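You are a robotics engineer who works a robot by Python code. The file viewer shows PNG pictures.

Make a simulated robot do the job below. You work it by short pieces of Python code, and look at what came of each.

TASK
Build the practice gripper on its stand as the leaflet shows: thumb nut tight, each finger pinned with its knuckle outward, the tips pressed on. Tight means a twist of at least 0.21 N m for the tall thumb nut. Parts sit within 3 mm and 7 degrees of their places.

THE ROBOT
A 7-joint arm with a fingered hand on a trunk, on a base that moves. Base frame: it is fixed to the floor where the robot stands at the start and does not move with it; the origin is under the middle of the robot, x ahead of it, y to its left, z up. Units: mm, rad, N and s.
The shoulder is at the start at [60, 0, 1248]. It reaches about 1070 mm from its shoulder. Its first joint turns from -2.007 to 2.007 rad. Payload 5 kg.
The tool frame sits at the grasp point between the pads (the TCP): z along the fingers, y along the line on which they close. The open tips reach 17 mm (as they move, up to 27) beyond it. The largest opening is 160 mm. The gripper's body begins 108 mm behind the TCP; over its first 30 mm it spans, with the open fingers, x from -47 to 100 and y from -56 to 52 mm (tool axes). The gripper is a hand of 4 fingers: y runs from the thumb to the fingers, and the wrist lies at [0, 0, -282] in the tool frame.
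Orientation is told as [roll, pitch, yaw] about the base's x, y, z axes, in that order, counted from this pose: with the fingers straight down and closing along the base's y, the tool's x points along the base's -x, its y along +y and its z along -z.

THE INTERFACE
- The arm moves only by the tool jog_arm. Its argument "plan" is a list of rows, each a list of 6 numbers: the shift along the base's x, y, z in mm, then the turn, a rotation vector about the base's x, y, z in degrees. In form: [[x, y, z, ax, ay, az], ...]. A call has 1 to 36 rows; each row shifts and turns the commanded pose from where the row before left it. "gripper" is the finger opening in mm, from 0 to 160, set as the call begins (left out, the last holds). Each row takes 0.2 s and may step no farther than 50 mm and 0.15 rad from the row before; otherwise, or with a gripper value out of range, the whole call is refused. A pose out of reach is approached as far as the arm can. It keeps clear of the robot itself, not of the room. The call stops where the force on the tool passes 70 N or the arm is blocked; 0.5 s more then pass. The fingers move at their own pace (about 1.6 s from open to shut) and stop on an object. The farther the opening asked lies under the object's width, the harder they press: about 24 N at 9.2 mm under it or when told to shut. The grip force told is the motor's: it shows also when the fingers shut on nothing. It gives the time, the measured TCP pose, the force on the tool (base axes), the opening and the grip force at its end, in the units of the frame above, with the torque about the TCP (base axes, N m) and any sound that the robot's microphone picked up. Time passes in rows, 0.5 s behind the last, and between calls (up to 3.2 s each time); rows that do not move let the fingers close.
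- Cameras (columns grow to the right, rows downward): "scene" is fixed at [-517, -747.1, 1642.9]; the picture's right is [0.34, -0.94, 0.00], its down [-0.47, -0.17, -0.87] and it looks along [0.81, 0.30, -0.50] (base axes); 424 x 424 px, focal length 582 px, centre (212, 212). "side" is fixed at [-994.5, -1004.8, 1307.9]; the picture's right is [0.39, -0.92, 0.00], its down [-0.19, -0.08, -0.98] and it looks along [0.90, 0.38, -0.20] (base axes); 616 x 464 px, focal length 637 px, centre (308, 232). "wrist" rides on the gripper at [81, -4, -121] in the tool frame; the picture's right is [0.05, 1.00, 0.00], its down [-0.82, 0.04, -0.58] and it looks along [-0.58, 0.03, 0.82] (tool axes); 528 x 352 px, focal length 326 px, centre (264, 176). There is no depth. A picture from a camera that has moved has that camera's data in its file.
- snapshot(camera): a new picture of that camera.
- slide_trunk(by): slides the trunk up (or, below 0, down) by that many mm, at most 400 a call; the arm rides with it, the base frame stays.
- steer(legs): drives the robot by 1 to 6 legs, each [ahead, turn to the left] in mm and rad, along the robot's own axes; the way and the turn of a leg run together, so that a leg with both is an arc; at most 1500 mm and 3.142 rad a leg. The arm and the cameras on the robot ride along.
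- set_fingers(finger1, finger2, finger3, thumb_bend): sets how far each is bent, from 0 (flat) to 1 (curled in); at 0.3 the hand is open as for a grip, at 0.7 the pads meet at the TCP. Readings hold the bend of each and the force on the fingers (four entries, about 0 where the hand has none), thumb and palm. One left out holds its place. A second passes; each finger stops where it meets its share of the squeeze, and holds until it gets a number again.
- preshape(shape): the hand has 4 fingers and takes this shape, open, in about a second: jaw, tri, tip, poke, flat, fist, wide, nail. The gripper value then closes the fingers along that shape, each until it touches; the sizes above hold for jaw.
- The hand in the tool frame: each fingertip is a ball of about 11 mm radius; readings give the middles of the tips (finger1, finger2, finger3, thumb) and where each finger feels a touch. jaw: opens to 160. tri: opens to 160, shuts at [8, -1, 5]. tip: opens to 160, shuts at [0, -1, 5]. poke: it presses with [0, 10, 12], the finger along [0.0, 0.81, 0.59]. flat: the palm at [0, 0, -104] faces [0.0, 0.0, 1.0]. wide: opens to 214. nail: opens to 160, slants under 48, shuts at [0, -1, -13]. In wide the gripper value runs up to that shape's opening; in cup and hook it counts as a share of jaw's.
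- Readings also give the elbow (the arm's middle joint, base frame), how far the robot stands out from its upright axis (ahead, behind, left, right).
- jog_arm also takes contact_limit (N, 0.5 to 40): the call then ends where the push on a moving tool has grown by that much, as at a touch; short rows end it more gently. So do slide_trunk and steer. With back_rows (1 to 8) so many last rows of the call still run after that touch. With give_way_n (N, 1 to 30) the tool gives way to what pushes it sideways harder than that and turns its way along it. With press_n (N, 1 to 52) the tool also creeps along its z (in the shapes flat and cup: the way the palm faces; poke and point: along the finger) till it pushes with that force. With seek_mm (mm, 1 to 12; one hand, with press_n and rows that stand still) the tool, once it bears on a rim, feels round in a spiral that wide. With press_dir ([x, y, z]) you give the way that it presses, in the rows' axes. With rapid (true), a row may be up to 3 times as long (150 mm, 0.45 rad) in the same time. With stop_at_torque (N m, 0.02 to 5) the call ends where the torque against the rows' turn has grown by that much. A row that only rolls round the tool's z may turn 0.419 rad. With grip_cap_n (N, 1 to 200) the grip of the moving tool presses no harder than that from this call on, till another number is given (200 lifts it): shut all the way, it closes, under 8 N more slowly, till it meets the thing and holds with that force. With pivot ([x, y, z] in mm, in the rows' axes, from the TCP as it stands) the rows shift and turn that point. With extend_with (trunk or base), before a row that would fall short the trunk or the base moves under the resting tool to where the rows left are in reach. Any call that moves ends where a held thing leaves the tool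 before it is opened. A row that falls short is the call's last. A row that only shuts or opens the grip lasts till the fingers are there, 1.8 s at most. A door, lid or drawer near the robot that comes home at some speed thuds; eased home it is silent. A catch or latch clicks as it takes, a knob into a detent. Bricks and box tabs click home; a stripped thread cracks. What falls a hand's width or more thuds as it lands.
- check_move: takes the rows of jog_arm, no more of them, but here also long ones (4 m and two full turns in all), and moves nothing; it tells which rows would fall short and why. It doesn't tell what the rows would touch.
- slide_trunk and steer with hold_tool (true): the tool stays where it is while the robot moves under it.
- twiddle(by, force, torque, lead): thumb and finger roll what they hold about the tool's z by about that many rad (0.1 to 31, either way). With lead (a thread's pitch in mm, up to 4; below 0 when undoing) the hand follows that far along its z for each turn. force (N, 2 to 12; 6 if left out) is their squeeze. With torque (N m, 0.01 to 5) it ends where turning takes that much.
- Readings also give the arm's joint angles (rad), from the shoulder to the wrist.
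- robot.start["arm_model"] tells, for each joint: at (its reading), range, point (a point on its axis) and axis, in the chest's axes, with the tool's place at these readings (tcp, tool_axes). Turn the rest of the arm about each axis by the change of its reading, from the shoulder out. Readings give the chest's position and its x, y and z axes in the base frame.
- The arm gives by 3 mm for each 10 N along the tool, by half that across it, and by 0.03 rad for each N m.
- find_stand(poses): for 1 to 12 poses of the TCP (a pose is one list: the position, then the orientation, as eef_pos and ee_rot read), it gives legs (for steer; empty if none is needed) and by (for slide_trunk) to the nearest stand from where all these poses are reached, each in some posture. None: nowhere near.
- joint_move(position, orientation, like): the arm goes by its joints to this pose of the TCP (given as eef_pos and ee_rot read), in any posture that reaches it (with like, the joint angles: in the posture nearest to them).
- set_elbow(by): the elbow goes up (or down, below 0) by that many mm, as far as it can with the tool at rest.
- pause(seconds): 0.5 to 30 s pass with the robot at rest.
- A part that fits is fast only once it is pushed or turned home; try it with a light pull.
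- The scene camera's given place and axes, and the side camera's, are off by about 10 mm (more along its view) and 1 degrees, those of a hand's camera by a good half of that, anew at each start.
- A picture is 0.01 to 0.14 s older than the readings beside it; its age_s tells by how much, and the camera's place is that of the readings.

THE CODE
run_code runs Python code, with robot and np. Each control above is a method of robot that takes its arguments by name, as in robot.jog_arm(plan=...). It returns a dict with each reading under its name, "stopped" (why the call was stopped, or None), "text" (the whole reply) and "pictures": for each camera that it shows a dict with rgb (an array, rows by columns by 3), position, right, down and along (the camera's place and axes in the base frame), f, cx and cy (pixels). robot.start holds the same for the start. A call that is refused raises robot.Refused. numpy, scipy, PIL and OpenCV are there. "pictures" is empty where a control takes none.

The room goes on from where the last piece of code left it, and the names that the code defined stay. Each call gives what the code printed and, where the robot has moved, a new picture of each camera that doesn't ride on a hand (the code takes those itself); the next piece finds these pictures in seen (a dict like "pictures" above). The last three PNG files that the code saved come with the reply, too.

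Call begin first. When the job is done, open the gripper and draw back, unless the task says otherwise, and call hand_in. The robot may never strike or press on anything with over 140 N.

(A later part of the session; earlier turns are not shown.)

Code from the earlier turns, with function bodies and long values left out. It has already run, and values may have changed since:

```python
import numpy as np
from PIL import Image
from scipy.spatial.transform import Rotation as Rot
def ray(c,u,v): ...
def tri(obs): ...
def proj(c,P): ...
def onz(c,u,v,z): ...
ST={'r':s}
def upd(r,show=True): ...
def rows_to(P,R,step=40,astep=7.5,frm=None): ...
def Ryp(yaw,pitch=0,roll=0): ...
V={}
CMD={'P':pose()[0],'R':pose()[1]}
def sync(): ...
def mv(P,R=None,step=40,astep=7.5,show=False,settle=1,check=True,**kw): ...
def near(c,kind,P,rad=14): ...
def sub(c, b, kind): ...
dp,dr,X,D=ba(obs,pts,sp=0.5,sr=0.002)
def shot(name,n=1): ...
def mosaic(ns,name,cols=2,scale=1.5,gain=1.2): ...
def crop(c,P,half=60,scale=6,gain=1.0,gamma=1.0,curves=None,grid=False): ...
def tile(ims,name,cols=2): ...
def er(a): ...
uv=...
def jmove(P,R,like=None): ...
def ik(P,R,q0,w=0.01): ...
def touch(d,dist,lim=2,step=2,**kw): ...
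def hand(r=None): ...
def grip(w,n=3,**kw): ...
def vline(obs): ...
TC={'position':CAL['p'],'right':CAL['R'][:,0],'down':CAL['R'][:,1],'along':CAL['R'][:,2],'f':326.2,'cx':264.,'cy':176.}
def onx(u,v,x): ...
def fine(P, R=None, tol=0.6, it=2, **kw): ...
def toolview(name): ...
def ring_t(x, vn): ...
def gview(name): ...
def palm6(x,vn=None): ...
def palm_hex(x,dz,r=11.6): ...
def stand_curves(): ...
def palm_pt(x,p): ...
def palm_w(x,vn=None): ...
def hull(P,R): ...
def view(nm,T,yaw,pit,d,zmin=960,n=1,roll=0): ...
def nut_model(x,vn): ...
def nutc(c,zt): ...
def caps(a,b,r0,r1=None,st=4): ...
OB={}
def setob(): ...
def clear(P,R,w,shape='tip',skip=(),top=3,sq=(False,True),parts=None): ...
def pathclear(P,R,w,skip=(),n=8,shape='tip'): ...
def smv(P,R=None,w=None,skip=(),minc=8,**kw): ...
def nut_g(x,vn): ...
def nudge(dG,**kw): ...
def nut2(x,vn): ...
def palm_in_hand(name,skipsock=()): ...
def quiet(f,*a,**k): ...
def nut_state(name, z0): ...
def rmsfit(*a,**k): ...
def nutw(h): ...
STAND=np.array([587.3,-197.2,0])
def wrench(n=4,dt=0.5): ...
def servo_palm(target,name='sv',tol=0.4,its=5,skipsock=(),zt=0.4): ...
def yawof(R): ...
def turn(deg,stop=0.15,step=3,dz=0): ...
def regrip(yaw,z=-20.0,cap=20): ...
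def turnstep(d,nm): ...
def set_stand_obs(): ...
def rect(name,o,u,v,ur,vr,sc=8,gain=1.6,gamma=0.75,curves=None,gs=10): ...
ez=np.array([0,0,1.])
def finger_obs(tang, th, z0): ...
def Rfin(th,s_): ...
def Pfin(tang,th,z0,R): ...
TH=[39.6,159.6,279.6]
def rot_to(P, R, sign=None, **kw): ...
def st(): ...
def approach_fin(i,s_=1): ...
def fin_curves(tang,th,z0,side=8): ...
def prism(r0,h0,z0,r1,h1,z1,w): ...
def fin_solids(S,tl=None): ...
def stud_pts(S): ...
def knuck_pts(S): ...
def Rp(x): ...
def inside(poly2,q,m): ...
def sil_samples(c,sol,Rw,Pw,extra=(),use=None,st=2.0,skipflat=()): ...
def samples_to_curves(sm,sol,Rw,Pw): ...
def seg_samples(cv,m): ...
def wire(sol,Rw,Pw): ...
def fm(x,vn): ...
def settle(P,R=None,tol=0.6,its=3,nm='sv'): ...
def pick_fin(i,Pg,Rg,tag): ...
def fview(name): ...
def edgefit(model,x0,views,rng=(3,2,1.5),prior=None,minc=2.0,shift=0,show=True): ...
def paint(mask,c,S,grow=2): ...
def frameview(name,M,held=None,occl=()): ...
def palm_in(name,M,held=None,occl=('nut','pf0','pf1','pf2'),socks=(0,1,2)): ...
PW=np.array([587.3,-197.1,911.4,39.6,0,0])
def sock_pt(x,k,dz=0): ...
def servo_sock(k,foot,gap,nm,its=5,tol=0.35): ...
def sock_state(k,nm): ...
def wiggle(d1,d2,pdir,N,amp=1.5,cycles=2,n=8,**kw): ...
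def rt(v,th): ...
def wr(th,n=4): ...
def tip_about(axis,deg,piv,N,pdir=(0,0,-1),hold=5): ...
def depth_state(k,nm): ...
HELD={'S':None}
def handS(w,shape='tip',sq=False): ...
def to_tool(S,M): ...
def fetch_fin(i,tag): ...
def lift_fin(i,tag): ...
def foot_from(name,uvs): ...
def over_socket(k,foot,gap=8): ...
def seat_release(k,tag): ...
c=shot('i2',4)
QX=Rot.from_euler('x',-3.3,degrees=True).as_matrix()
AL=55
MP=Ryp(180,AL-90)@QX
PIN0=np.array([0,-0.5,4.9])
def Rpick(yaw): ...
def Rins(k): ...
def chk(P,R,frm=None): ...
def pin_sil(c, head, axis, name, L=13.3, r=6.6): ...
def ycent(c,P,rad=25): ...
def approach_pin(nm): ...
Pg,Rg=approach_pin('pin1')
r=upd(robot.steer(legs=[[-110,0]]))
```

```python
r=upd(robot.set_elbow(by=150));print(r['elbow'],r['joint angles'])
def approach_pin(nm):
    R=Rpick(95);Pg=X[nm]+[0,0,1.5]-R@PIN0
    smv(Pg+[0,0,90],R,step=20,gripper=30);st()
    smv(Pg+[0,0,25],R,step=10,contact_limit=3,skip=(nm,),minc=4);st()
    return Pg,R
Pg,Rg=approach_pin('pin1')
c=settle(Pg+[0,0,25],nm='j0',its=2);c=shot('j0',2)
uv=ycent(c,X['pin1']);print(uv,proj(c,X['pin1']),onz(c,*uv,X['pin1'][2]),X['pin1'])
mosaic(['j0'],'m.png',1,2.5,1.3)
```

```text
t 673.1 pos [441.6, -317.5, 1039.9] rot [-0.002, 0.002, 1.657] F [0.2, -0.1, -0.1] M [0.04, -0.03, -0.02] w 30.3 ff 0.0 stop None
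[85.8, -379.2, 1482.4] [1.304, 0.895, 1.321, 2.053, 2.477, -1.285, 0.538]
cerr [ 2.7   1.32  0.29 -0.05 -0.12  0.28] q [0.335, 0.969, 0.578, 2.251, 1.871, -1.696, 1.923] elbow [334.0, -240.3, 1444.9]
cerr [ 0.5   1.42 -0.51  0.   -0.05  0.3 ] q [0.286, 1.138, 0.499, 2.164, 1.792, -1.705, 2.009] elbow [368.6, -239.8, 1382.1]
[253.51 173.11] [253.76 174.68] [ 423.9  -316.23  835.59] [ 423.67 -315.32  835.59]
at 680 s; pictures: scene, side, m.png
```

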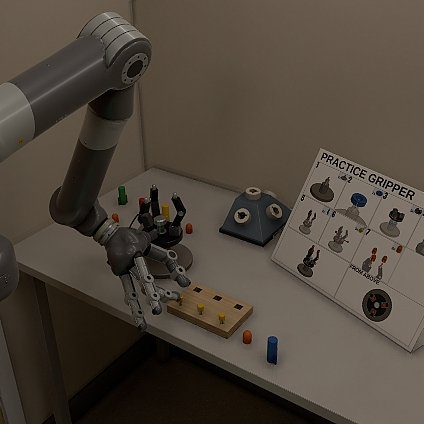

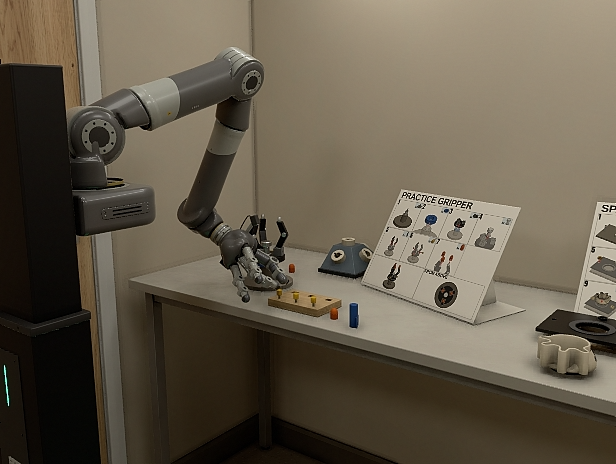

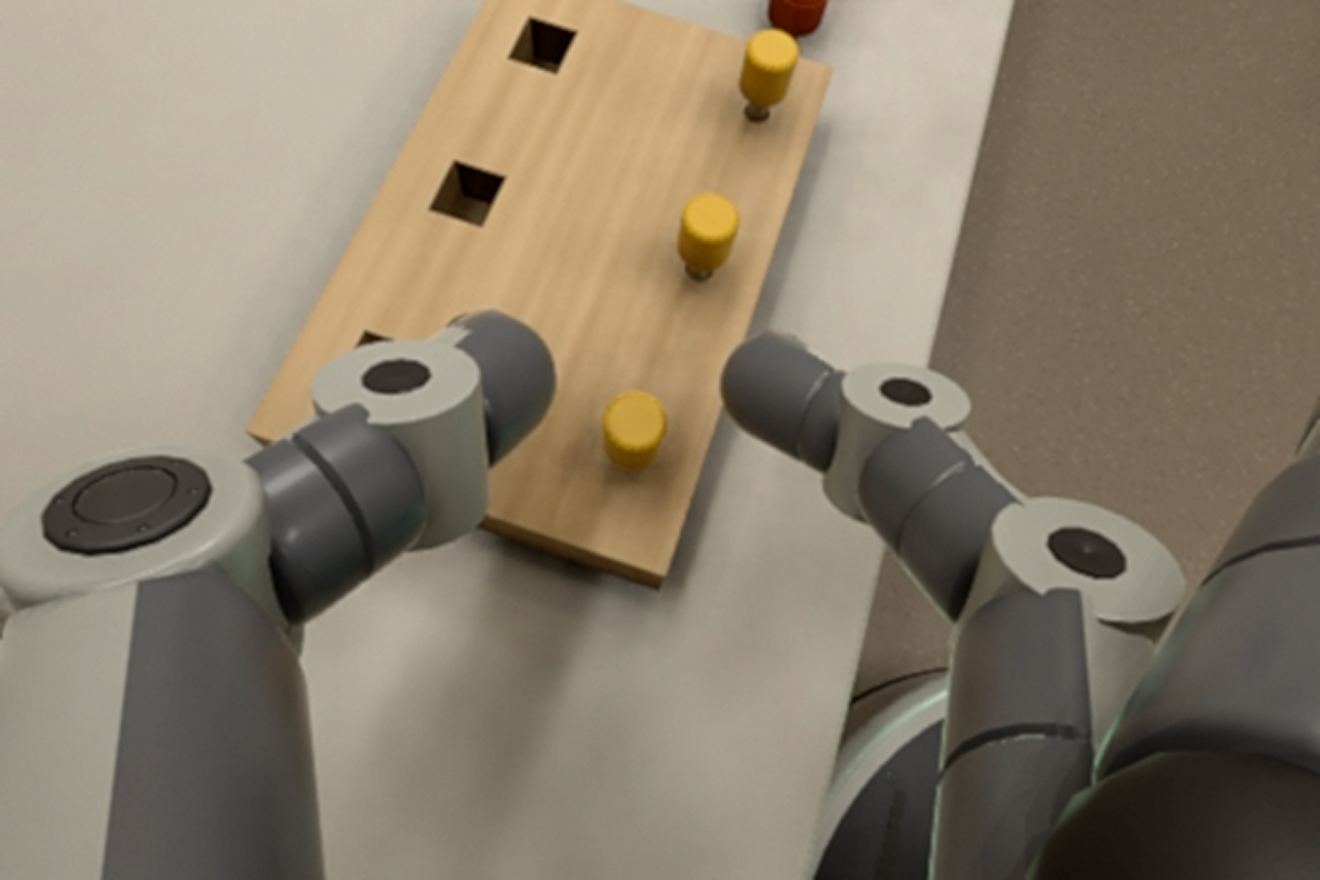

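```python
import inspect
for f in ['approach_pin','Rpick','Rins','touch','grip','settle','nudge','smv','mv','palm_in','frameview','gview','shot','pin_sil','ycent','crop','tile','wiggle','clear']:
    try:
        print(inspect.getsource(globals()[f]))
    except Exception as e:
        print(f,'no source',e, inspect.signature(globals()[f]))
print(MP,QX,AL,PIN0,Pg,Rg)
```

```text
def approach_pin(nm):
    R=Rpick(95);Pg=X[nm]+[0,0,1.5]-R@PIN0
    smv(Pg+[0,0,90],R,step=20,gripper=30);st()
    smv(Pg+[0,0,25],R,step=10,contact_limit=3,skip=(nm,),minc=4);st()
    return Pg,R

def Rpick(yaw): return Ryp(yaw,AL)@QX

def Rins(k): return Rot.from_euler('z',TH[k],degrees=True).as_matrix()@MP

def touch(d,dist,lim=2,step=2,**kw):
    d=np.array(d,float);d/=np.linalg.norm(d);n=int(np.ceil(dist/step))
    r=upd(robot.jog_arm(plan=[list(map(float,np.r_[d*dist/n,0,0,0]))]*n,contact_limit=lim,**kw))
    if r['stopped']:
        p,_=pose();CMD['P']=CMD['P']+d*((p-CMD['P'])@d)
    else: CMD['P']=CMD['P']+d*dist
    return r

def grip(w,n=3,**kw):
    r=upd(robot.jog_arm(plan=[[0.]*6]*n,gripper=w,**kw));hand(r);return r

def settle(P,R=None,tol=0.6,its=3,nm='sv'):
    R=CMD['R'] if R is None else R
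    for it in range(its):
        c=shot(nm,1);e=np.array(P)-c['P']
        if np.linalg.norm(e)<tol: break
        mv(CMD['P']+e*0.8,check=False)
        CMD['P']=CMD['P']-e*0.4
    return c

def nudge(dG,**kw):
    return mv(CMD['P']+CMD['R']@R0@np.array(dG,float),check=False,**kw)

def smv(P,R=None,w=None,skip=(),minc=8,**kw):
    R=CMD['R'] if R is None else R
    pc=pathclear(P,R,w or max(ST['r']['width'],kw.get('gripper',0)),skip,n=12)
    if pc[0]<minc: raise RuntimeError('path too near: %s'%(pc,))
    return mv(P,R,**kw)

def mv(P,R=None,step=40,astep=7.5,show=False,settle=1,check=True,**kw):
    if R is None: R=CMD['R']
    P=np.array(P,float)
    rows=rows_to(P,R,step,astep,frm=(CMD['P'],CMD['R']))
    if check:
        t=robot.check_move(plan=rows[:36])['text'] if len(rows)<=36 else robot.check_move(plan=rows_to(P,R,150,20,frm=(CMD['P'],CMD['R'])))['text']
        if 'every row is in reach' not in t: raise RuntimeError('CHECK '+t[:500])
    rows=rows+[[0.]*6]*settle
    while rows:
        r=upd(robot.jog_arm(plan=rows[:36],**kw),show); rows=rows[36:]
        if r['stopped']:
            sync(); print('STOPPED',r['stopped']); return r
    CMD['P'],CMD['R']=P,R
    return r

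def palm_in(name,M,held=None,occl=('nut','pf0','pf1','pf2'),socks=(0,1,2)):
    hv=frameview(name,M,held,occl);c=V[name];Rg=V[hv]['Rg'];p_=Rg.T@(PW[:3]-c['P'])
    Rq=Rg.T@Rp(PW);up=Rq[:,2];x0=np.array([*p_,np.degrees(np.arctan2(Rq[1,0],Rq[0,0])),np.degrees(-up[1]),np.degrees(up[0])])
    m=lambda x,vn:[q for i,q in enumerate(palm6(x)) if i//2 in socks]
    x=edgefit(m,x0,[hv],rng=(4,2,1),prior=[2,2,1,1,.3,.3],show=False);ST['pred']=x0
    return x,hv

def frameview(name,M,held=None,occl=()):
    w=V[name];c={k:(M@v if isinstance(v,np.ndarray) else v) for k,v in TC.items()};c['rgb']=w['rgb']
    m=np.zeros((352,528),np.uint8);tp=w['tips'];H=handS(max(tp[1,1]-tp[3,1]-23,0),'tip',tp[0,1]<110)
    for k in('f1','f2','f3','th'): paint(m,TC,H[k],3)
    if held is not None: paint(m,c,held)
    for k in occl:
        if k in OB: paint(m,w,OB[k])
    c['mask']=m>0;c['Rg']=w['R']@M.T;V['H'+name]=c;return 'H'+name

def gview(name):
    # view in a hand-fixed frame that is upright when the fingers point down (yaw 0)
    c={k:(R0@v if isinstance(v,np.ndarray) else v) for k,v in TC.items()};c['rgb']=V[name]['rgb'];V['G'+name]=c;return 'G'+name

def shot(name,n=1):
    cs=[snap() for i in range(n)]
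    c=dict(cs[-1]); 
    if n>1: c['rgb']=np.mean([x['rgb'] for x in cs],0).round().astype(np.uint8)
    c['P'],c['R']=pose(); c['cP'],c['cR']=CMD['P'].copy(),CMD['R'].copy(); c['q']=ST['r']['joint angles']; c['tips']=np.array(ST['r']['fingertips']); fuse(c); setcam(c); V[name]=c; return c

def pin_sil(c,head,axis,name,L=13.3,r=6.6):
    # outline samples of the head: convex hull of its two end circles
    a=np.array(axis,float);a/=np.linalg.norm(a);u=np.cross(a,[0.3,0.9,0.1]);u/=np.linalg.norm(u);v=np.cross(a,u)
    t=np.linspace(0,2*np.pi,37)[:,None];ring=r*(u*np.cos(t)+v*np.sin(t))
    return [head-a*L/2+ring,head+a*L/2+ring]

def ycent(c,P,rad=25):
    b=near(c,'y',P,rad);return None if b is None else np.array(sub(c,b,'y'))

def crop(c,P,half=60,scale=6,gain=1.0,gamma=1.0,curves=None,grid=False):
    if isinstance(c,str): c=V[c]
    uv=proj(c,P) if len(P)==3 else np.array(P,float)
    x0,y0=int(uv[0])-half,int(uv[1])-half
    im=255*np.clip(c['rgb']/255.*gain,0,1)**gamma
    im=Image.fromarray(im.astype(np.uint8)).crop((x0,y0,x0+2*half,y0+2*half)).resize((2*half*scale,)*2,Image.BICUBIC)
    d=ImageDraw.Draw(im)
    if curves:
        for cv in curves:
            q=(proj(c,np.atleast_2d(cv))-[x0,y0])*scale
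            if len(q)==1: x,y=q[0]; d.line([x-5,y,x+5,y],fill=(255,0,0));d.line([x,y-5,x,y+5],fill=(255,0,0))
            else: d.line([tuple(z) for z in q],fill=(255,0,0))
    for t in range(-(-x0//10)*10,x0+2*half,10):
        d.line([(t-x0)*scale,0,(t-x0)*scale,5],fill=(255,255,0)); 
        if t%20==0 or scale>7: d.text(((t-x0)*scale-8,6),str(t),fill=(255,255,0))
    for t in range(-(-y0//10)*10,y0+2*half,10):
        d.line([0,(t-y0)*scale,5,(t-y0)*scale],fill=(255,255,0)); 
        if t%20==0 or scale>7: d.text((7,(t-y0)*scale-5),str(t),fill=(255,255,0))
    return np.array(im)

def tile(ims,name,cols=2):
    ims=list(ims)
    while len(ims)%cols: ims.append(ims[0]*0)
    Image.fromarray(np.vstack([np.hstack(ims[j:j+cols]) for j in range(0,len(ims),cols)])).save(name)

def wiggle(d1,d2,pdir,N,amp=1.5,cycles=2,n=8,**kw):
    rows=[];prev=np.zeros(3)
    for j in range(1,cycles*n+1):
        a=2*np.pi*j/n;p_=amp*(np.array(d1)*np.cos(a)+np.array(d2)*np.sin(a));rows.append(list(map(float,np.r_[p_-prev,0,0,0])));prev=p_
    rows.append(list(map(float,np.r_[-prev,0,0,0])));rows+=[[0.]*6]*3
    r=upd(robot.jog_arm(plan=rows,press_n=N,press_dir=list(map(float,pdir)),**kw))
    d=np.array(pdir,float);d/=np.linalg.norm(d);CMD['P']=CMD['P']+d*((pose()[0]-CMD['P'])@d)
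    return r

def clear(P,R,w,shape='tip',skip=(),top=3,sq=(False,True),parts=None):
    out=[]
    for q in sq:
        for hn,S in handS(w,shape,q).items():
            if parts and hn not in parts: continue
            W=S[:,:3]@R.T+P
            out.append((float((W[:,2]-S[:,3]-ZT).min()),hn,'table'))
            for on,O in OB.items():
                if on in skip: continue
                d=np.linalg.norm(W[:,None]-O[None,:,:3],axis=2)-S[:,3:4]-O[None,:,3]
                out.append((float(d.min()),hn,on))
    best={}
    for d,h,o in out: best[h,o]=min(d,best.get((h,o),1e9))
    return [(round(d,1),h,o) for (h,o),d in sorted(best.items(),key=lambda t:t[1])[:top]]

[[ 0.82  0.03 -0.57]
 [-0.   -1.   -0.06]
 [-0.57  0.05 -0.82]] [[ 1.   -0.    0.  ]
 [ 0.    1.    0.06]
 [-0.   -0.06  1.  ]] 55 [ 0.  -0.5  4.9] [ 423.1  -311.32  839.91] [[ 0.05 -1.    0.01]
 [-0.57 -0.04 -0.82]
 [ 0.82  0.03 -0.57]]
at 680 s; pictures: none, as the robot has not moved
```

```python
c=shot('p1a',2)
print(c['P'],CMD['P'],Pg+[0,0,25])
uv=ycent(c,X['pin1']);print(uv,proj(c,X['pin1']), onz(c,uv,835.6))
Image.fromarray(c['rgb']).resize((1056,704),Image.BICUBIC).save('a.png')
hand(ST['r'])
print(clear(Pg,Rg,30,top=6))
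```

```text
[ 424.08 -312.1   865.85] [ 422.86 -311.88  865.51] [ 423.1  -311.32  864.91]
Traceback (most recent call last):
  File "code99", line 3, in <module>
    uv=ycent(c,X['pin1']);print(uv,proj(c,X['pin1']), onz(c,uv,835.6))
                                                      ~~~^^^^^^^^^^^^
TypeError: onz() missing 1 required positional argument: 'z'
at 680 s; pictures: none, as the robot has not moved
```

```python
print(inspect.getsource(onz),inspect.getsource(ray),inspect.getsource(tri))
print(uv,proj(c,X['pin1']), onz(c,uv[0],uv[1],835.6))
Image.fromarray(c['rgb']).resize((1056,704),Image.BICUBIC).save('a.png')
hand(ST['r'])
print(clear(Pg,Rg,30,top=6))
```

```text
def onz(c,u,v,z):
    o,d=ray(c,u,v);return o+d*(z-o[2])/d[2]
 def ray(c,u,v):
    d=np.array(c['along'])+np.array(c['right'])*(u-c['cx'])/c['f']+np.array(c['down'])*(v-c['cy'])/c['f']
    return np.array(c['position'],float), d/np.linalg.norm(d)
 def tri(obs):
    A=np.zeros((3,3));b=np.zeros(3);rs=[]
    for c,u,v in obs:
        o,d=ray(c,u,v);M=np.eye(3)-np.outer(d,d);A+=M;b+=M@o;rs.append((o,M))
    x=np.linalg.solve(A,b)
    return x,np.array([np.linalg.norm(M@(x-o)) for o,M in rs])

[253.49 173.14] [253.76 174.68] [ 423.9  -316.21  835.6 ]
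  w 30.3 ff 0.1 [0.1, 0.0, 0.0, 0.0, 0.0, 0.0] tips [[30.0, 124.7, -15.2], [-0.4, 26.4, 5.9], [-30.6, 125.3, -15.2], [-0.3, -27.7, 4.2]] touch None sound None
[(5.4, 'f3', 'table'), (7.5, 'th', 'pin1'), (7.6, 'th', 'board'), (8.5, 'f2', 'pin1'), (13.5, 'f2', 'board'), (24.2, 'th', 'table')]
at 680 s; pictures: a.png
```

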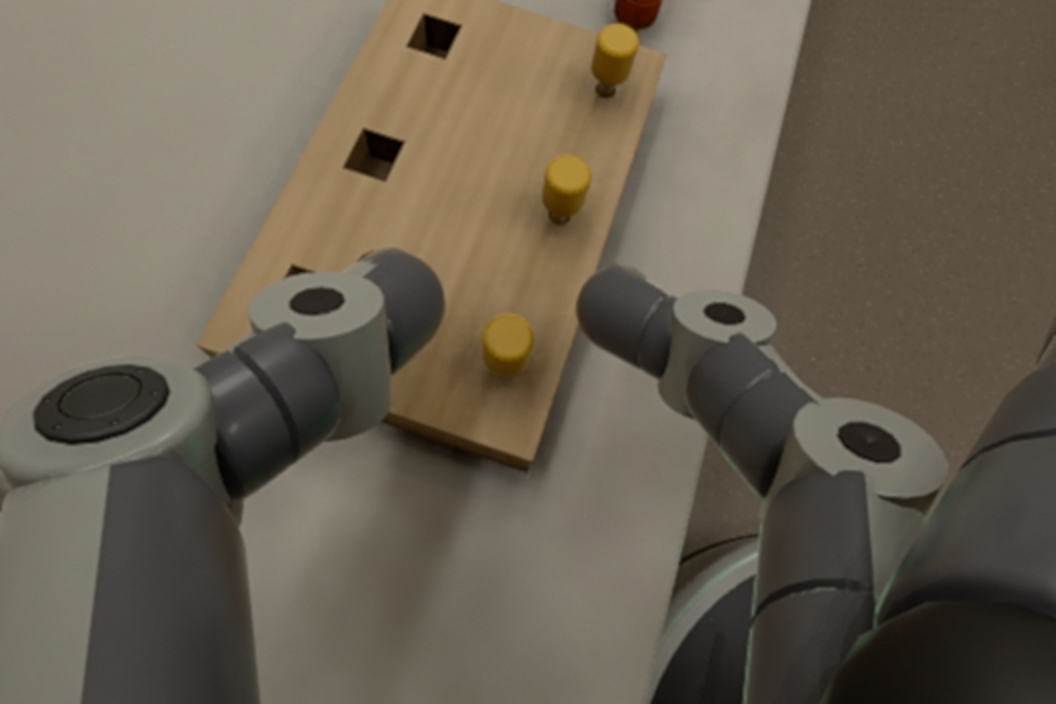

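```python
X['pin1']=np.array([423.8,-315.8,835.6]);Pg=X['pin1']+[0,0,1.5]-Rg@PIN0
mv(Pg+[0,0,0],step=6,contact_limit=3);st()
c=settle(Pg,tol=0.7,nm='p1b');print(c['P']-Pg)
uv=ycent(c,X['pin1']);print(uv,proj(c,X['pin1']),proj(TC,PIN0), onz(c,uv[0],uv[1],835.6))
Image.fromarray(c['rgb']).resize((1056,704),Image.BICUBIC).save('a.png')
```

```text
cerr [ 1.27  0.5   0.98 -0.   -0.02  0.37] q [0.274, 1.199, 0.475, 2.122, 1.763, -1.705, 2.028] elbow [374.4, -243.2, 1358.9]
[ 0.14 -0.31  0.22]
[255.02 154.25] [254.53 155.15] [254.41 153.07] [ 423.61 -316.3   835.6 ]
at 681 s; pictures: scene, side, a.png
```

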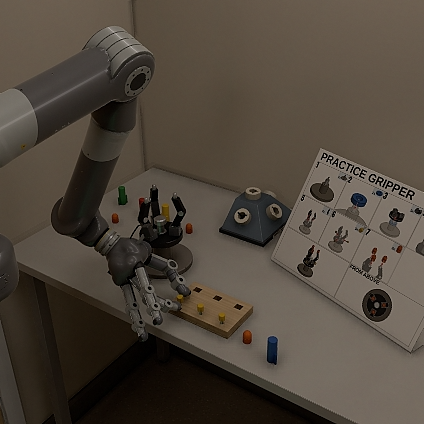

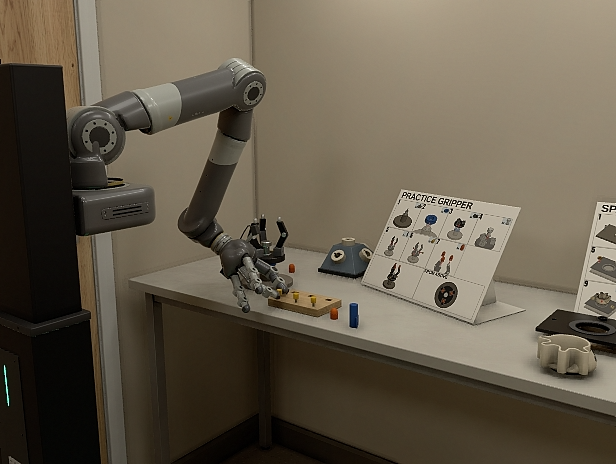

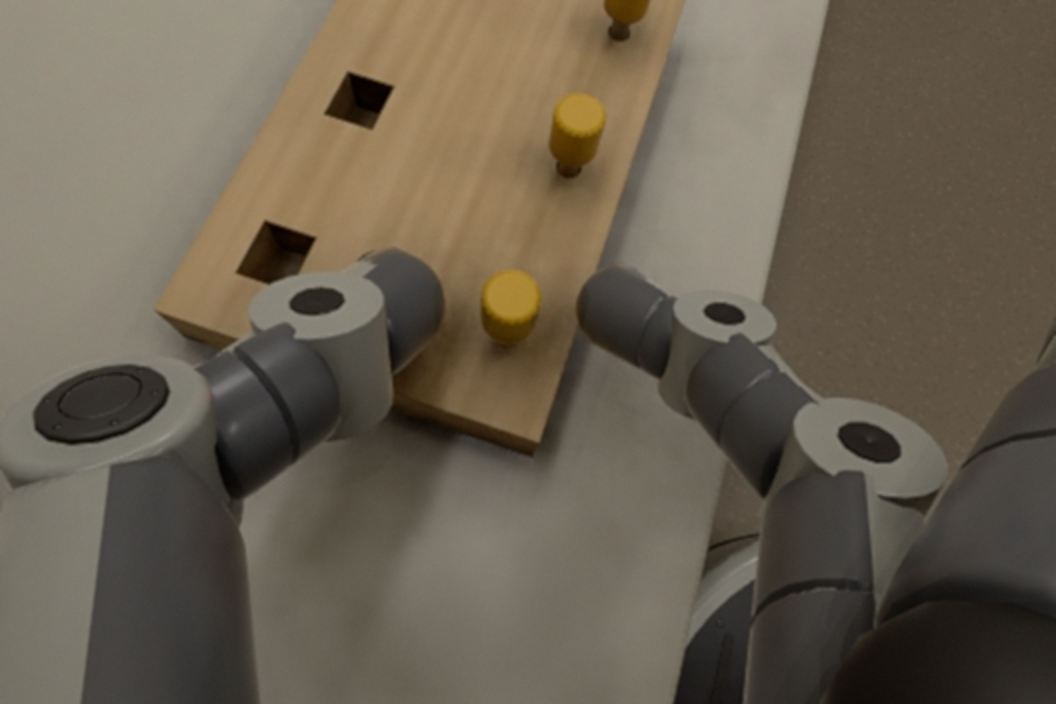

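```python
grip(19,n=3);c=shot('p1c');im1=crop(c,(255,155),60,6)
grip(0,n=8,grip_cap_n=12);c=shot('p1d');im2=crop(c,(255,155),60,6)
print(wrench(2));tile([im1,im2],'a.png')
```

```text
t 682.5 pos [423.3, -311.6, 839.3] rot [0.056, 0.96, 1.662] F [1.1, 0.1, 0.7] M [-0.02, -0.02, 0.02] w 18.8 ff 0.1 stop None
  w 18.8 ff 0.1 [0.1, 0.0, 0.0, 0.0, 0.1, 0.1] tips [[30.0, 124.7, -15.2], [0.1, 20.1, 6.0], [-30.0, 123.5, -14.1], [0.6, -22.1, 3.9]] touch None sound None
t 684.9 pos [423.3, -311.6, 839.3] rot [0.056, 0.96, 1.662] F [0.4, 0.7, -0.5] M [0.01, 0.0, -0.02] w 9.8 ff 11.4 stop None
  w 9.8 ff 11.4 [0.1, 10.9, 0.0, 0.0, 10.8, 0.0] tips [[30.2, 97.9, 4.0], [1.1, 14.7, 6.0], [-29.8, 101.3, 2.5], [-0.5, -17.2, 3.7]] touch [None, [0.2, 6.9, 5.9], None, [0.1, -6.6, 3.9]] sound None
(array([ 0.12, -0.1 ,  0.06]), array([-0.01,  0.  , -0.01]))
at 686 s; pictures: scene, side, a.png
```

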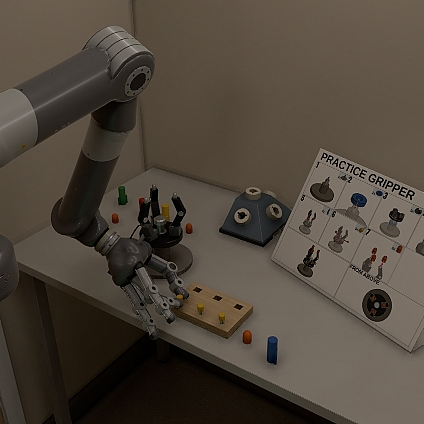

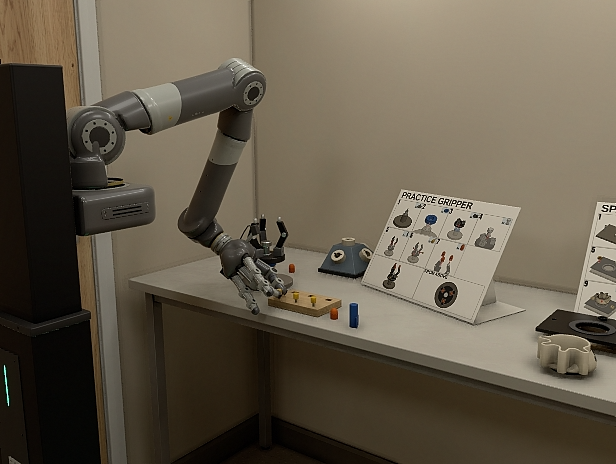

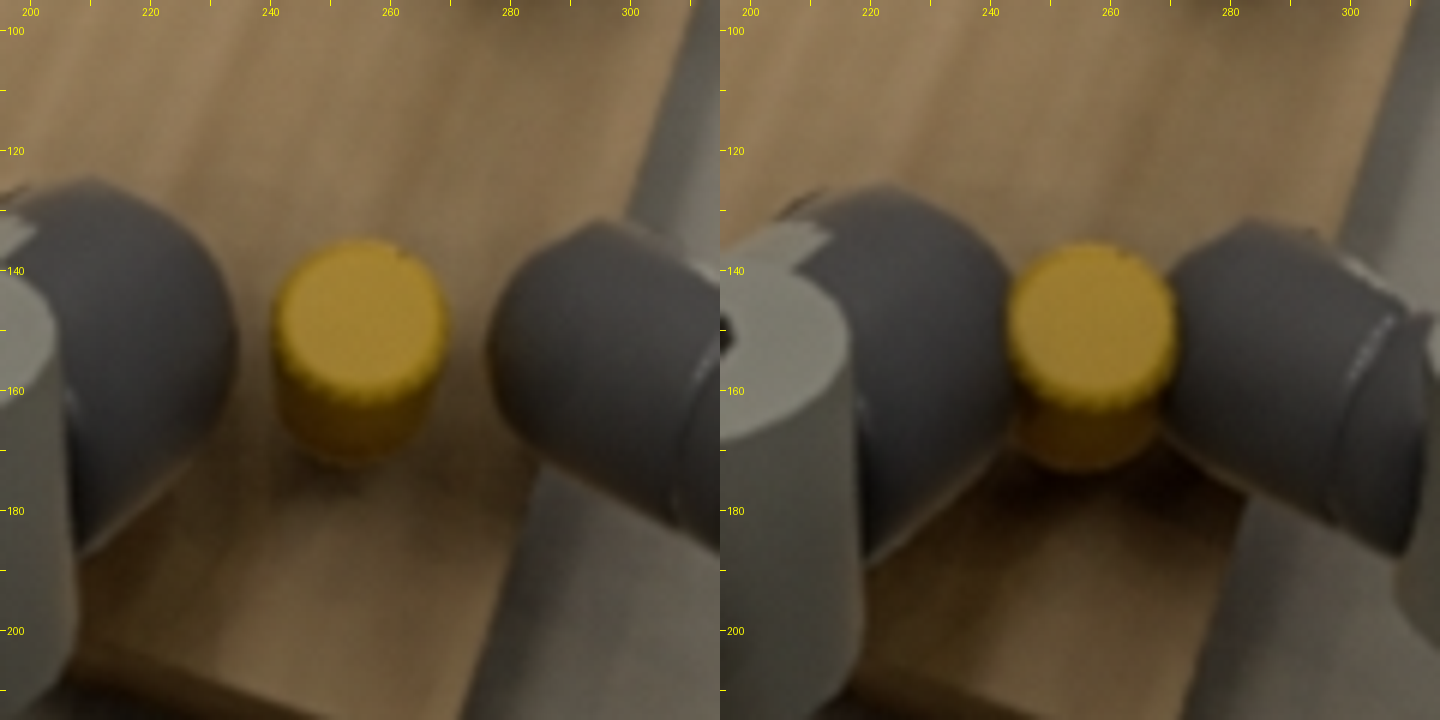

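```python
ims=[]
for dz in (6,8,10,16):
    r=mv(CMD['P']+[0,0,dz],step=3,contact_limit=5)
    print(dz,r['force'],r['stopped'],r['width'],r.get('touch'))
    c=shot('p1e');ims.append(crop(c,(255,160),50,6))
    if r['stopped']: break
tile(ims,'a.png');st()
```

```text
6 [-1.3, -0.8, -0.3] None 9.6 [None, [0.9, 7.3, 5.4], None, [0.0, -6.0, 3.6]]
8 [-0.6, -0.6, 1.0] None 9.6 [None, [-0.4, 6.7, 5.4], None, [0.0, -6.1, 3.7]]
10 [0.5, -0.5, 0.5] None 9.6 [None, [0.1, 6.9, 5.6], None, [0.2, -7.2, 4.5]]
16 [0.0, 0.8, -0.6] None 9.6 [None, [0.1, 6.2, 6.3], None, [0.1, -7.1, 4.0]]
cerr [-1.    0.78  0.03  0.   -0.05  0.3 ] q [0.293, 1.098, 0.508, 2.189, 1.803, -1.696, 1.993] elbow [363.6, -241.9, 1397.8]
at 691 s; pictures: scene, side, a.png
```

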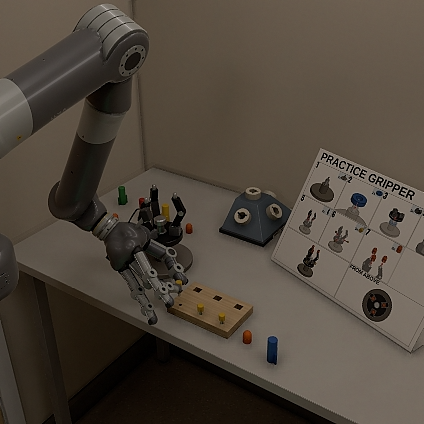

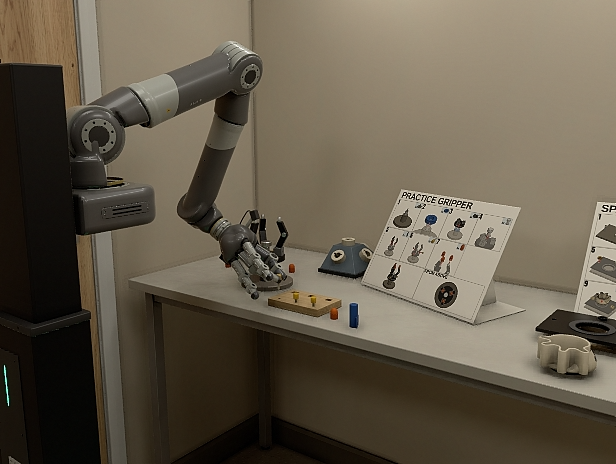

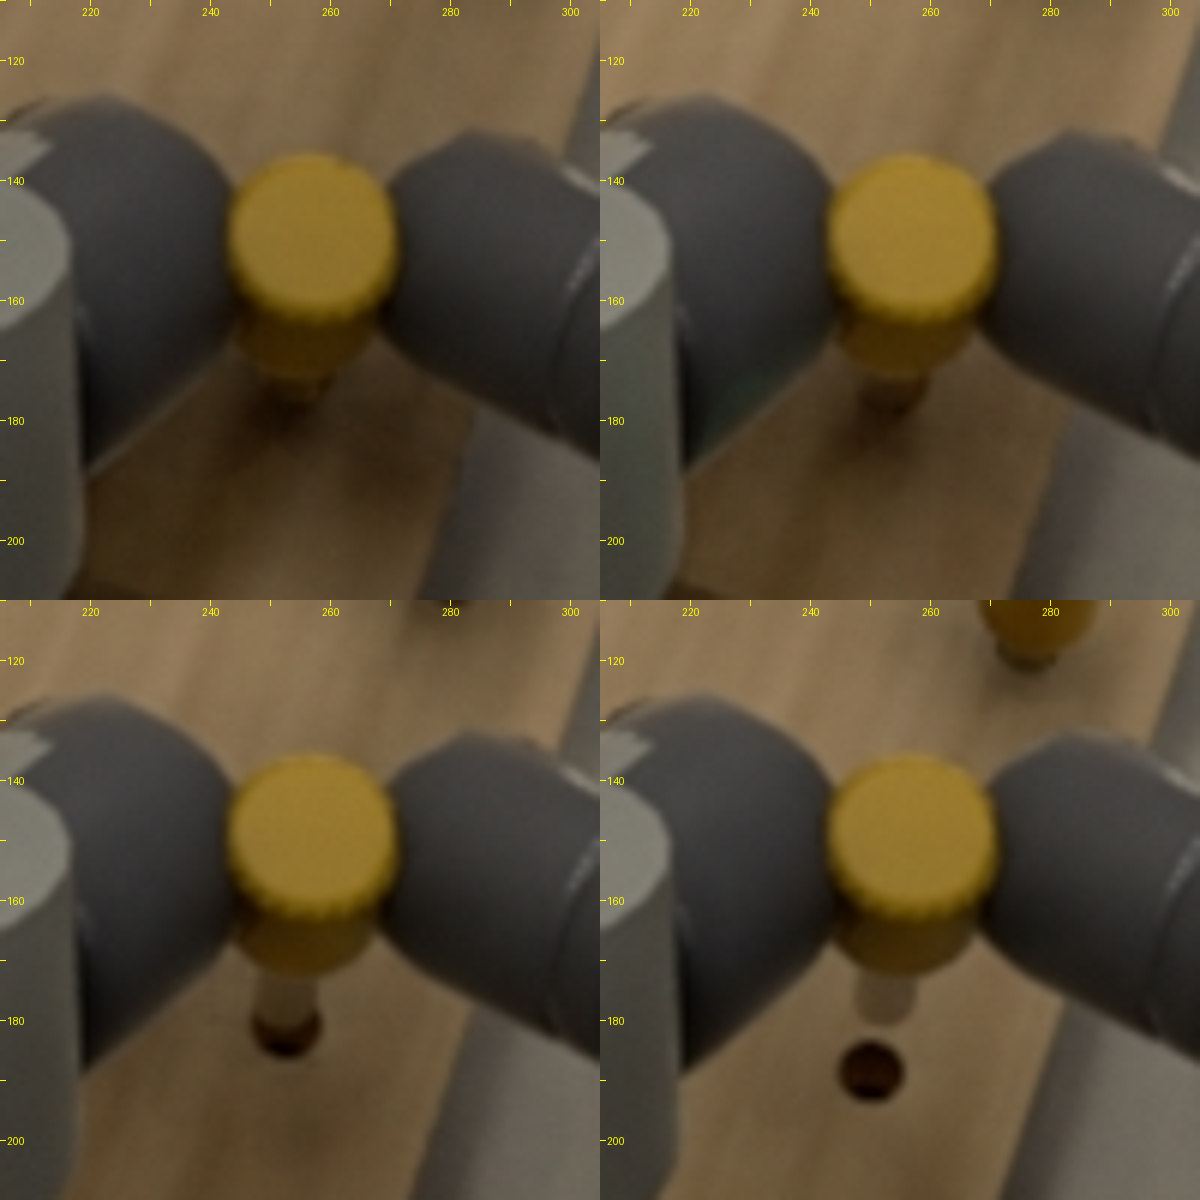

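```python
del OB['pin1']
shot('h1',3)
def pin_pts(x):
    # x: head middle (3), tilt about up (deg), tilt about tangent (deg), shank length ; frame MP (radial, tangential, up)
    a=Rot.from_rotvec(np.radians([0,x[4],x[3]])).as_matrix()@np.array([-1.,0,0]);h=np.array(x[:3])
    return h,a,h+a*(6.65+x[5])
def arc3(cen,a,r,cp,half,n=17):
    # half: 'near' = the half that forms the outline toward the pin's end, 'far' = toward the head top, 'all'
    d=cp-cen;u=d-a*(d@a);D_=np.linalg.norm(u);u/=D_;v=np.cross(a,u);h=np.arccos(min(r/D_,.999))
    t={'near':np.linspace(-h,h,n),'far':np.linspace(h,2*np.pi-h,n),'all':np.linspace(0,2*np.pi,2*n)}[half][:,None]
    return cen+r*(u*np.cos(t)+v*np.sin(t))
def pin_model(x,vn,rh=6.5,rs=2.5):
    h,a,e=pin_pts(x);cp=V[vn]['position']
    top=arc3(h-a*6.2,a,rh-.1,cp,'far');bot=arc3(h+a*6.3,a,rh-.1,cp,'near');end=arc3(e-a*.3,a,rs-.05,cp,'near',9)
    s0=arc3(e-a*9,a,rs,cp,'near',9)
    return [(top[1:-1],1),(bot[2:-2],1),(end,1),(np.array([s0[0],end[0]]),3),(np.array([s0[-1],end[-1]]),3)]
def pin_in(name,x0=None,show=True,prior=[.5,1,1,3,3,.5]):
    c={k:(MP@v if isinstance(v,np.ndarray) else v) for k,v in TC.items()};c['rgb']=V[name]['rgb'];V['P'+name]=c
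    x0=np.r_[MP@PIN0+[-1.5,0,0],0,0,26] if x0 is None else x0
    x=edgefit(pin_model,x0,['P'+name],rng=(2.5,1.5,1),prior=prior,show=show)
    return x,'P'+name
x,pv=pin_in('h1',prior=[.5,1,1,3,1,3]);print(pin_pts(x))
tile([crop(pv,(255,160),32,12,curves=[cv for cv,m in pin_model(x,pv)]),crop(pv,(255,160),32,12,gain=1.6)],'a.png')
HELD['S']=to_tool(np.r_[caps(MP@PIN0+[-10,0,0],MP@PIN0+[-33,0,0],2.5)],MP)
def Pins(k,r,dz=0,R=None): 
    R=Rins(k) if R is None else R
    return np.r_[PW[:2],0]+er(TH[k])*r+ez*(900.4+dz)-R@PIN0
for k in range(3): print(k,Pins(k,100),clear(Pins(k,100),Rins(k),10,top=4),hull(Pins(k,100),Rins(k)))
print(CMD['P'])
```

```text
fit [-3.82 -0.62 -3.63 -2.07  7.65 17.17] rms px 0.48 n 46 shifts 
(array([-3.82, -0.62, -3.63]), array([-0.99,  0.04,  0.13]), array([-27.42,   0.24,  -0.47]))
0 [ 666.66 -131.73  904.43] [(16.2, 'held', 'sock0'), (18.1, 'held', 'disc'), (20.0, 'held', 'pf0'), (38.6, 'th', 'disc')] {'back': 194, 'left': 106, 'zmin': 857, 'leaf': 172}
1 [ 491.   -161.06  904.43] [(16.2, 'held', 'sock1'), (18.7, 'held', 'disc'), (19.9, 'held', 'pf1'), (39.4, 'th', 'disc')] {'back': 464, 'left': 258, 'zmin': 857, 'leaf': 288}
2 [ 604.23 -298.52  904.43] [(16.0, 'held', 'sock2'), (18.3, 'held', 'disc'), (19.8, 'held', 'pf2'), (38.7, 'th', 'disc')] {'back': 222, 'left': 409, 'zmin': 857, 'leaf': 57}
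[ 422.8  -311.58  879.57]
at 691 s; pictures: a.png
```

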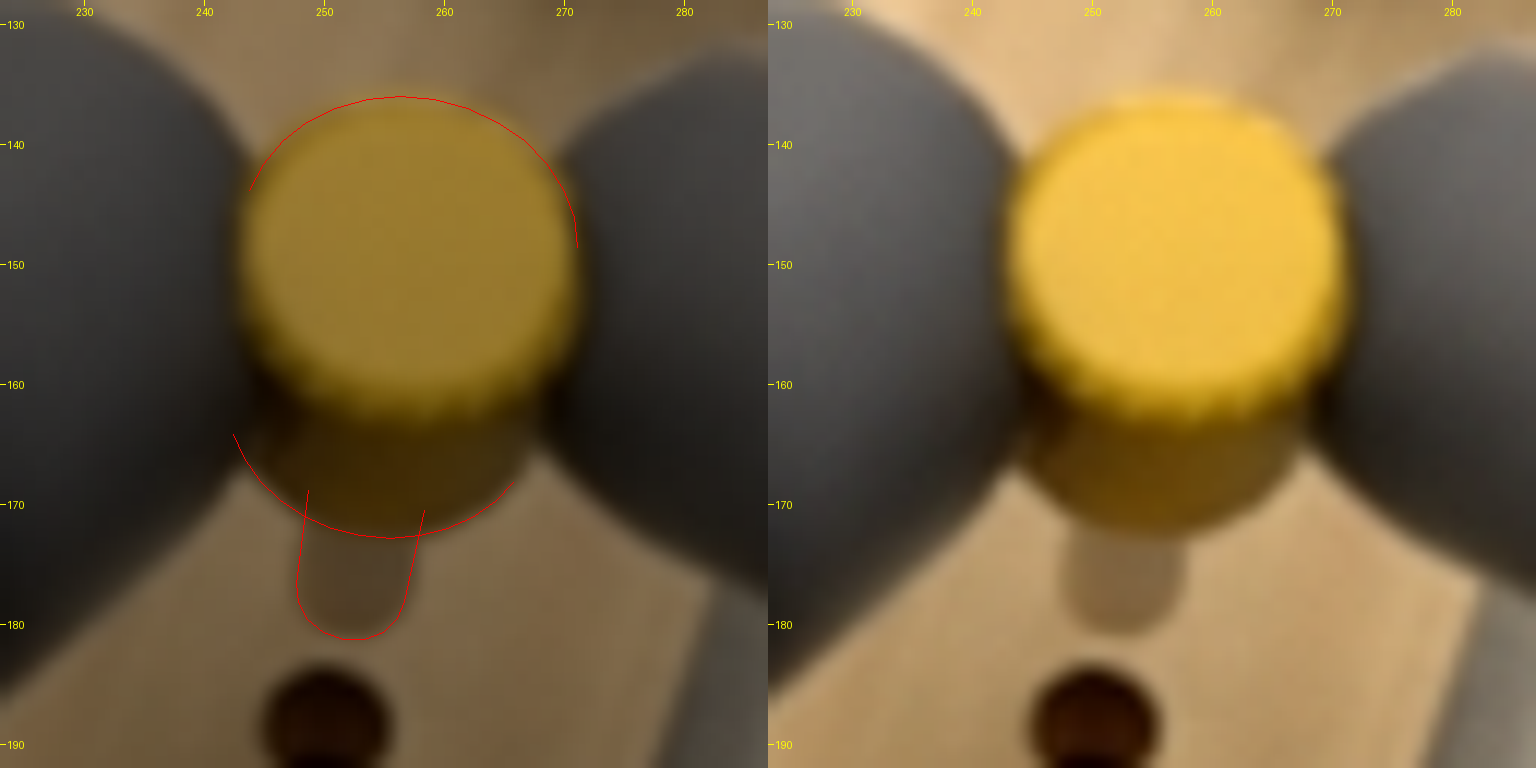

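```python
def rackpin(x,vn):
    cp=V[vn]['position'];a=np.array([0,0,-1.]);out=[]
    for j in range(2):
        xy=x[2*j:2*j+2];zt,zb,rh=x[4:7]
        top=arc3(np.r_[xy,zt-.4],a,rh-.15,cp,'far');bot=arc3(np.r_[xy,zb+.4],a,rh-.15,cp,'near')
        t0=arc3(np.r_[xy,zt-2],a,rh,cp,'near');b0=arc3(np.r_[xy,zb+2],a,rh,cp,'near')
        out+=[(top,1),(bot,1),(np.array([t0[0],b0[0]]),4),(np.array([t0[-1],b0[-1]]),4)]
    return out
cand=[]
for k,v in V.items():
    if k[0] in 'GHP' or 'P' not in v: continue
    ok=[]
    for p in('pin2','pin3'):
        u=proj(v,X[p]);d=(X[p]-v['position'])@v['along']
        ok.append(15<u[0]<513 and 15<u[1]<337 and 0<d<380 and near(v,'y',X[p],5) is not None)
    if all(ok): cand.append((k,round(d),round(np.degrees(np.arcsin(-(X['pin2']-v['position'])[2]/np.linalg.norm(X['pin2']-v['position']))))))
print(cand)
```

```text
[('c', 370, 60), ('k0', 331, 55), ('k1', 334, 58), ('k2', 334, 60), ('k3', 311, 81), ('k4', 294, 79), ('k5', 317, 52), ('k6', 309, 51), ('k7', 286, 74), ('k8', 304, 52), ('k9', 289, 68), ('n2', 315, 33), ('f0', 264, 25), ('g2', 299, 69), ('j0', 217, 55), ('p1a', 217, 55), ('p1e', 229, 57), ('h1', 229, 57)]
at 691 s; pictures: none, as the robot has not moved
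```

```python
vs=['f0','n2','p1a','h1','j0','k5']
x0=np.r_[X['pin2'][:2],X['pin3'][:2],843.5,828,6.5]
xr=edgefit(rackpin,x0,vs,rng=(3,2,1),shift=2.0)
ims=[]
for v in ['f0','n2','h1']:
    for p in('pin2','pin3'): ims.append(crop(v,X[p]-[0,0,4],25,10,gain=1.3,curves=[cv for cv,m in rackpin(xr,v)]))
tile(ims,'a.png',3)
```

```text
fit [ 410.03 -369.58  396.62 -422.54  843.79  829.83    6.68] rms px 0.29 n 473 shifts [ 0.79  0.51  0.83  0.6  -0.95  0.9  -0.16  1.55 -0.94  0.9  -0.37  0.31]
at 691 s; pictures: a.png
```

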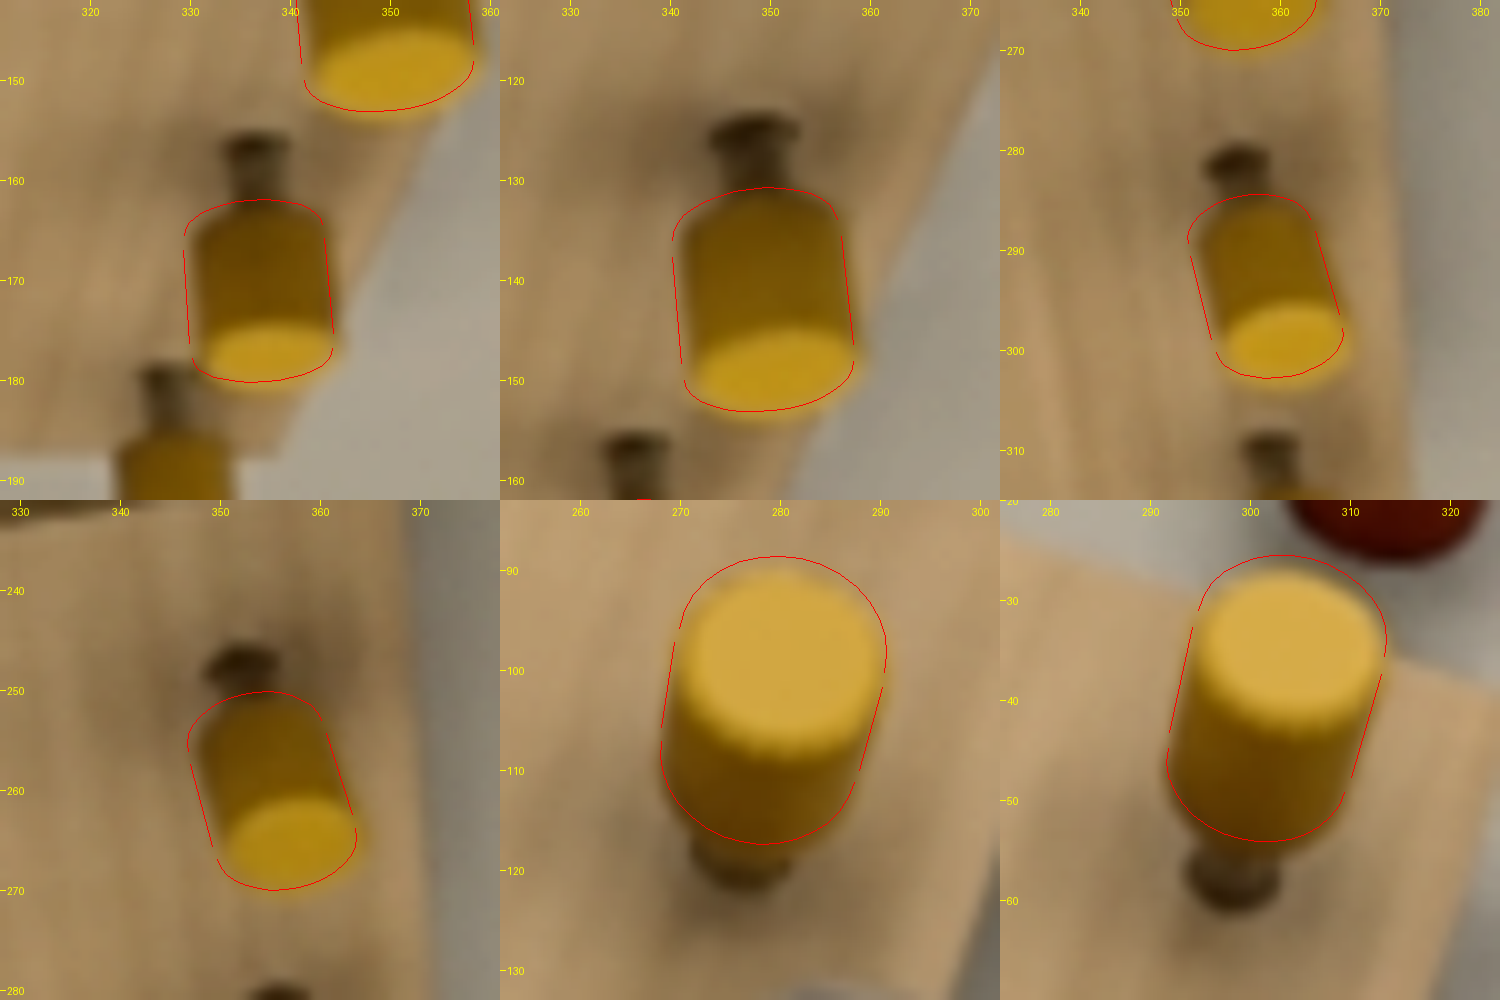

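```python
X['pin2']=np.r_[xr[:2],836.5];X['pin3']=np.r_[xr[2:4],836.5]
def pin_pts(x):
    a=Rot.from_rotvec(np.radians([0,x[4],x[3]])).as_matrix()@np.array([-1.,0,0]);h=np.array(x[:3])
    return h,a,h+a*(7.2+x[5])
def pin_model(x,vn,rh=6.85,rs=2.75):
    h,a,e=pin_pts(x);cp=V[vn]['position']
    top=arc3(h-a*6.8,a,rh-.1,cp,'far');bot=arc3(h+a*6.8,a,rh-.1,cp,'near');end=arc3(e-a*.3,a,rs-.05,cp,'near',9)
    s0=arc3(e-a*8,a,rs,cp,'near',9)
    return [(top[2:-2],1),(bot[3:-3],1),(end,1),(np.array([s0[0],end[0]]),3),(np.array([s0[-1],end[-1]]),3)]
x,pv=pin_in('h1',prior=[.3,1,1,3,.1,5]);print(pin_pts(x))
k=2
P1=np.array([450,-330,960.]);
print(chk(P1,Rg))
smv(CMD['P']+[0,0,40],step=15);smv(P1,Rpick(99.6),step=20);st()
P2=Pins(2,125,60);print(P2,pathclear(P2,Rins(2),10,(),n=16),chk(P2,Rins(2)))
for t in (0.25,.5,.75,1):
    Rt=Rot.from_rotvec(Rot.from_matrix(Rins(2)@CMD['R'].T).as_rotvec()*t).as_matrix()@CMD['R'];print(t,hull(P1+(P2-P1)*t,Rt))
```

```text
fit [-4.67 -0.63 -3.92 -0.72 -0.02 24.5 ] rms px 0.29 n 43 shifts 
(array([-4.67, -0.63, -3.92]), array([-1.  ,  0.01, -0.  ]), array([-36.36,  -0.23,  -3.94]))
every row is in reach
cerr [-0.1  -0.2   0.1  -0.02  0.11 -0.12] q [0.414, 0.901, 0.621, 2.253, 1.801, -1.662, 1.784] elbow [313.5, -251.7, 1464.6]
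[ 608.4  -323.17  964.43] (25.5, 'held', 'pf2') every row is in reach
0.25 {'back': 364, 'left': 340, 'zmin': 915, 'leaf': 177}
0.5 {'back': 326, 'left': 413, 'zmin': 931, 'leaf': 138}
0.75 {'back': 281, 'left': 444, 'zmin': 930, 'leaf': 105}
1 {'back': 212, 'left': 432, 'zmin': 917, 'leaf': 78}
at 693 s; pictures: scene, side
```

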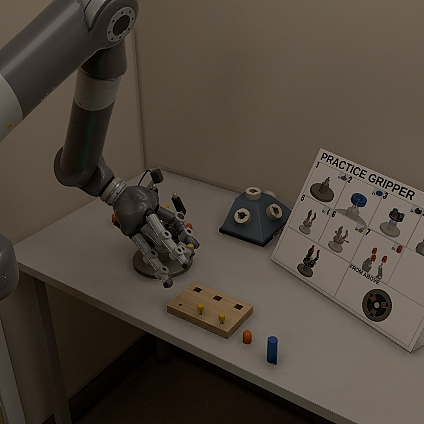

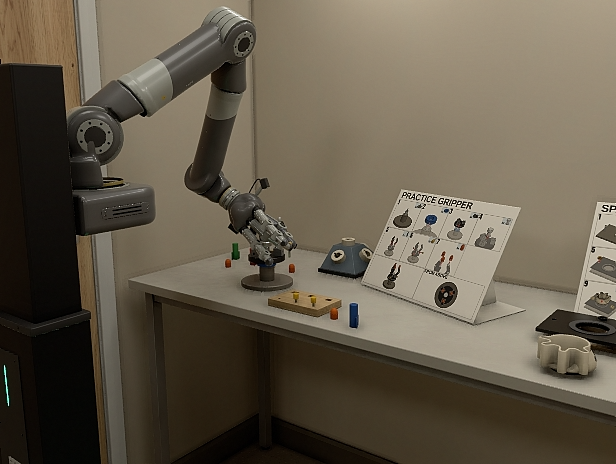

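```python
Rm=Rot.from_rotvec(Rot.from_matrix(Rins(2)@CMD['R'].T).as_rotvec()*.5).as_matrix()@CMD['R']
smv([530,-345,965],Rm,step=20,astep=5);st()
smv(Pins(2,115,50),Rins(2),step=20,astep=5);st()
smv(Pins(2,98,0),step=10,contact_limit=3);st()
c=shot('i0',2);hand()
Image.fromarray(c['rgb']).resize((1056,704),Image.BICUBIC).save('a.png')
```

```text
cerr [-0.7  -0.2  -1.9   0.24 -0.22  0.25] q [0.93, 1.012, 1.045, 1.822, 2.251, -1.276, 0.611] elbow [204.1, -373.9, 1439.1]
cerr [-1.34  0.11 -0.33  0.   -0.31 -0.01] q [0.819, 1.602, 1.457, 0.977, 2.882, -2.072, 0.415] elbow [265.0, -391.1, 1224.3]
cerr [-1.2   0.65 -1.43 -0.12 -0.29  0.08] q [0.829, 1.738, 1.548, 1.018, 2.704, -2.047, 0.436] elbow [259.6, -390.5, 1180.5]
  w 9.6 ff 11.8 [0.0, 10.9, 0.0, 0.0, 10.8, 0.1] tips [[30.2, 97.9, 4.0], [1.1, 14.7, 6.0], [-29.8, 101.3, 2.5], [-1.1, -16.4, 4.4]] touch [None, [0.2, 7.4, 5.5], None, [-0.4, -7.3, 4.5]] sound None
at 701 s; pictures: scene, side, a.png
```

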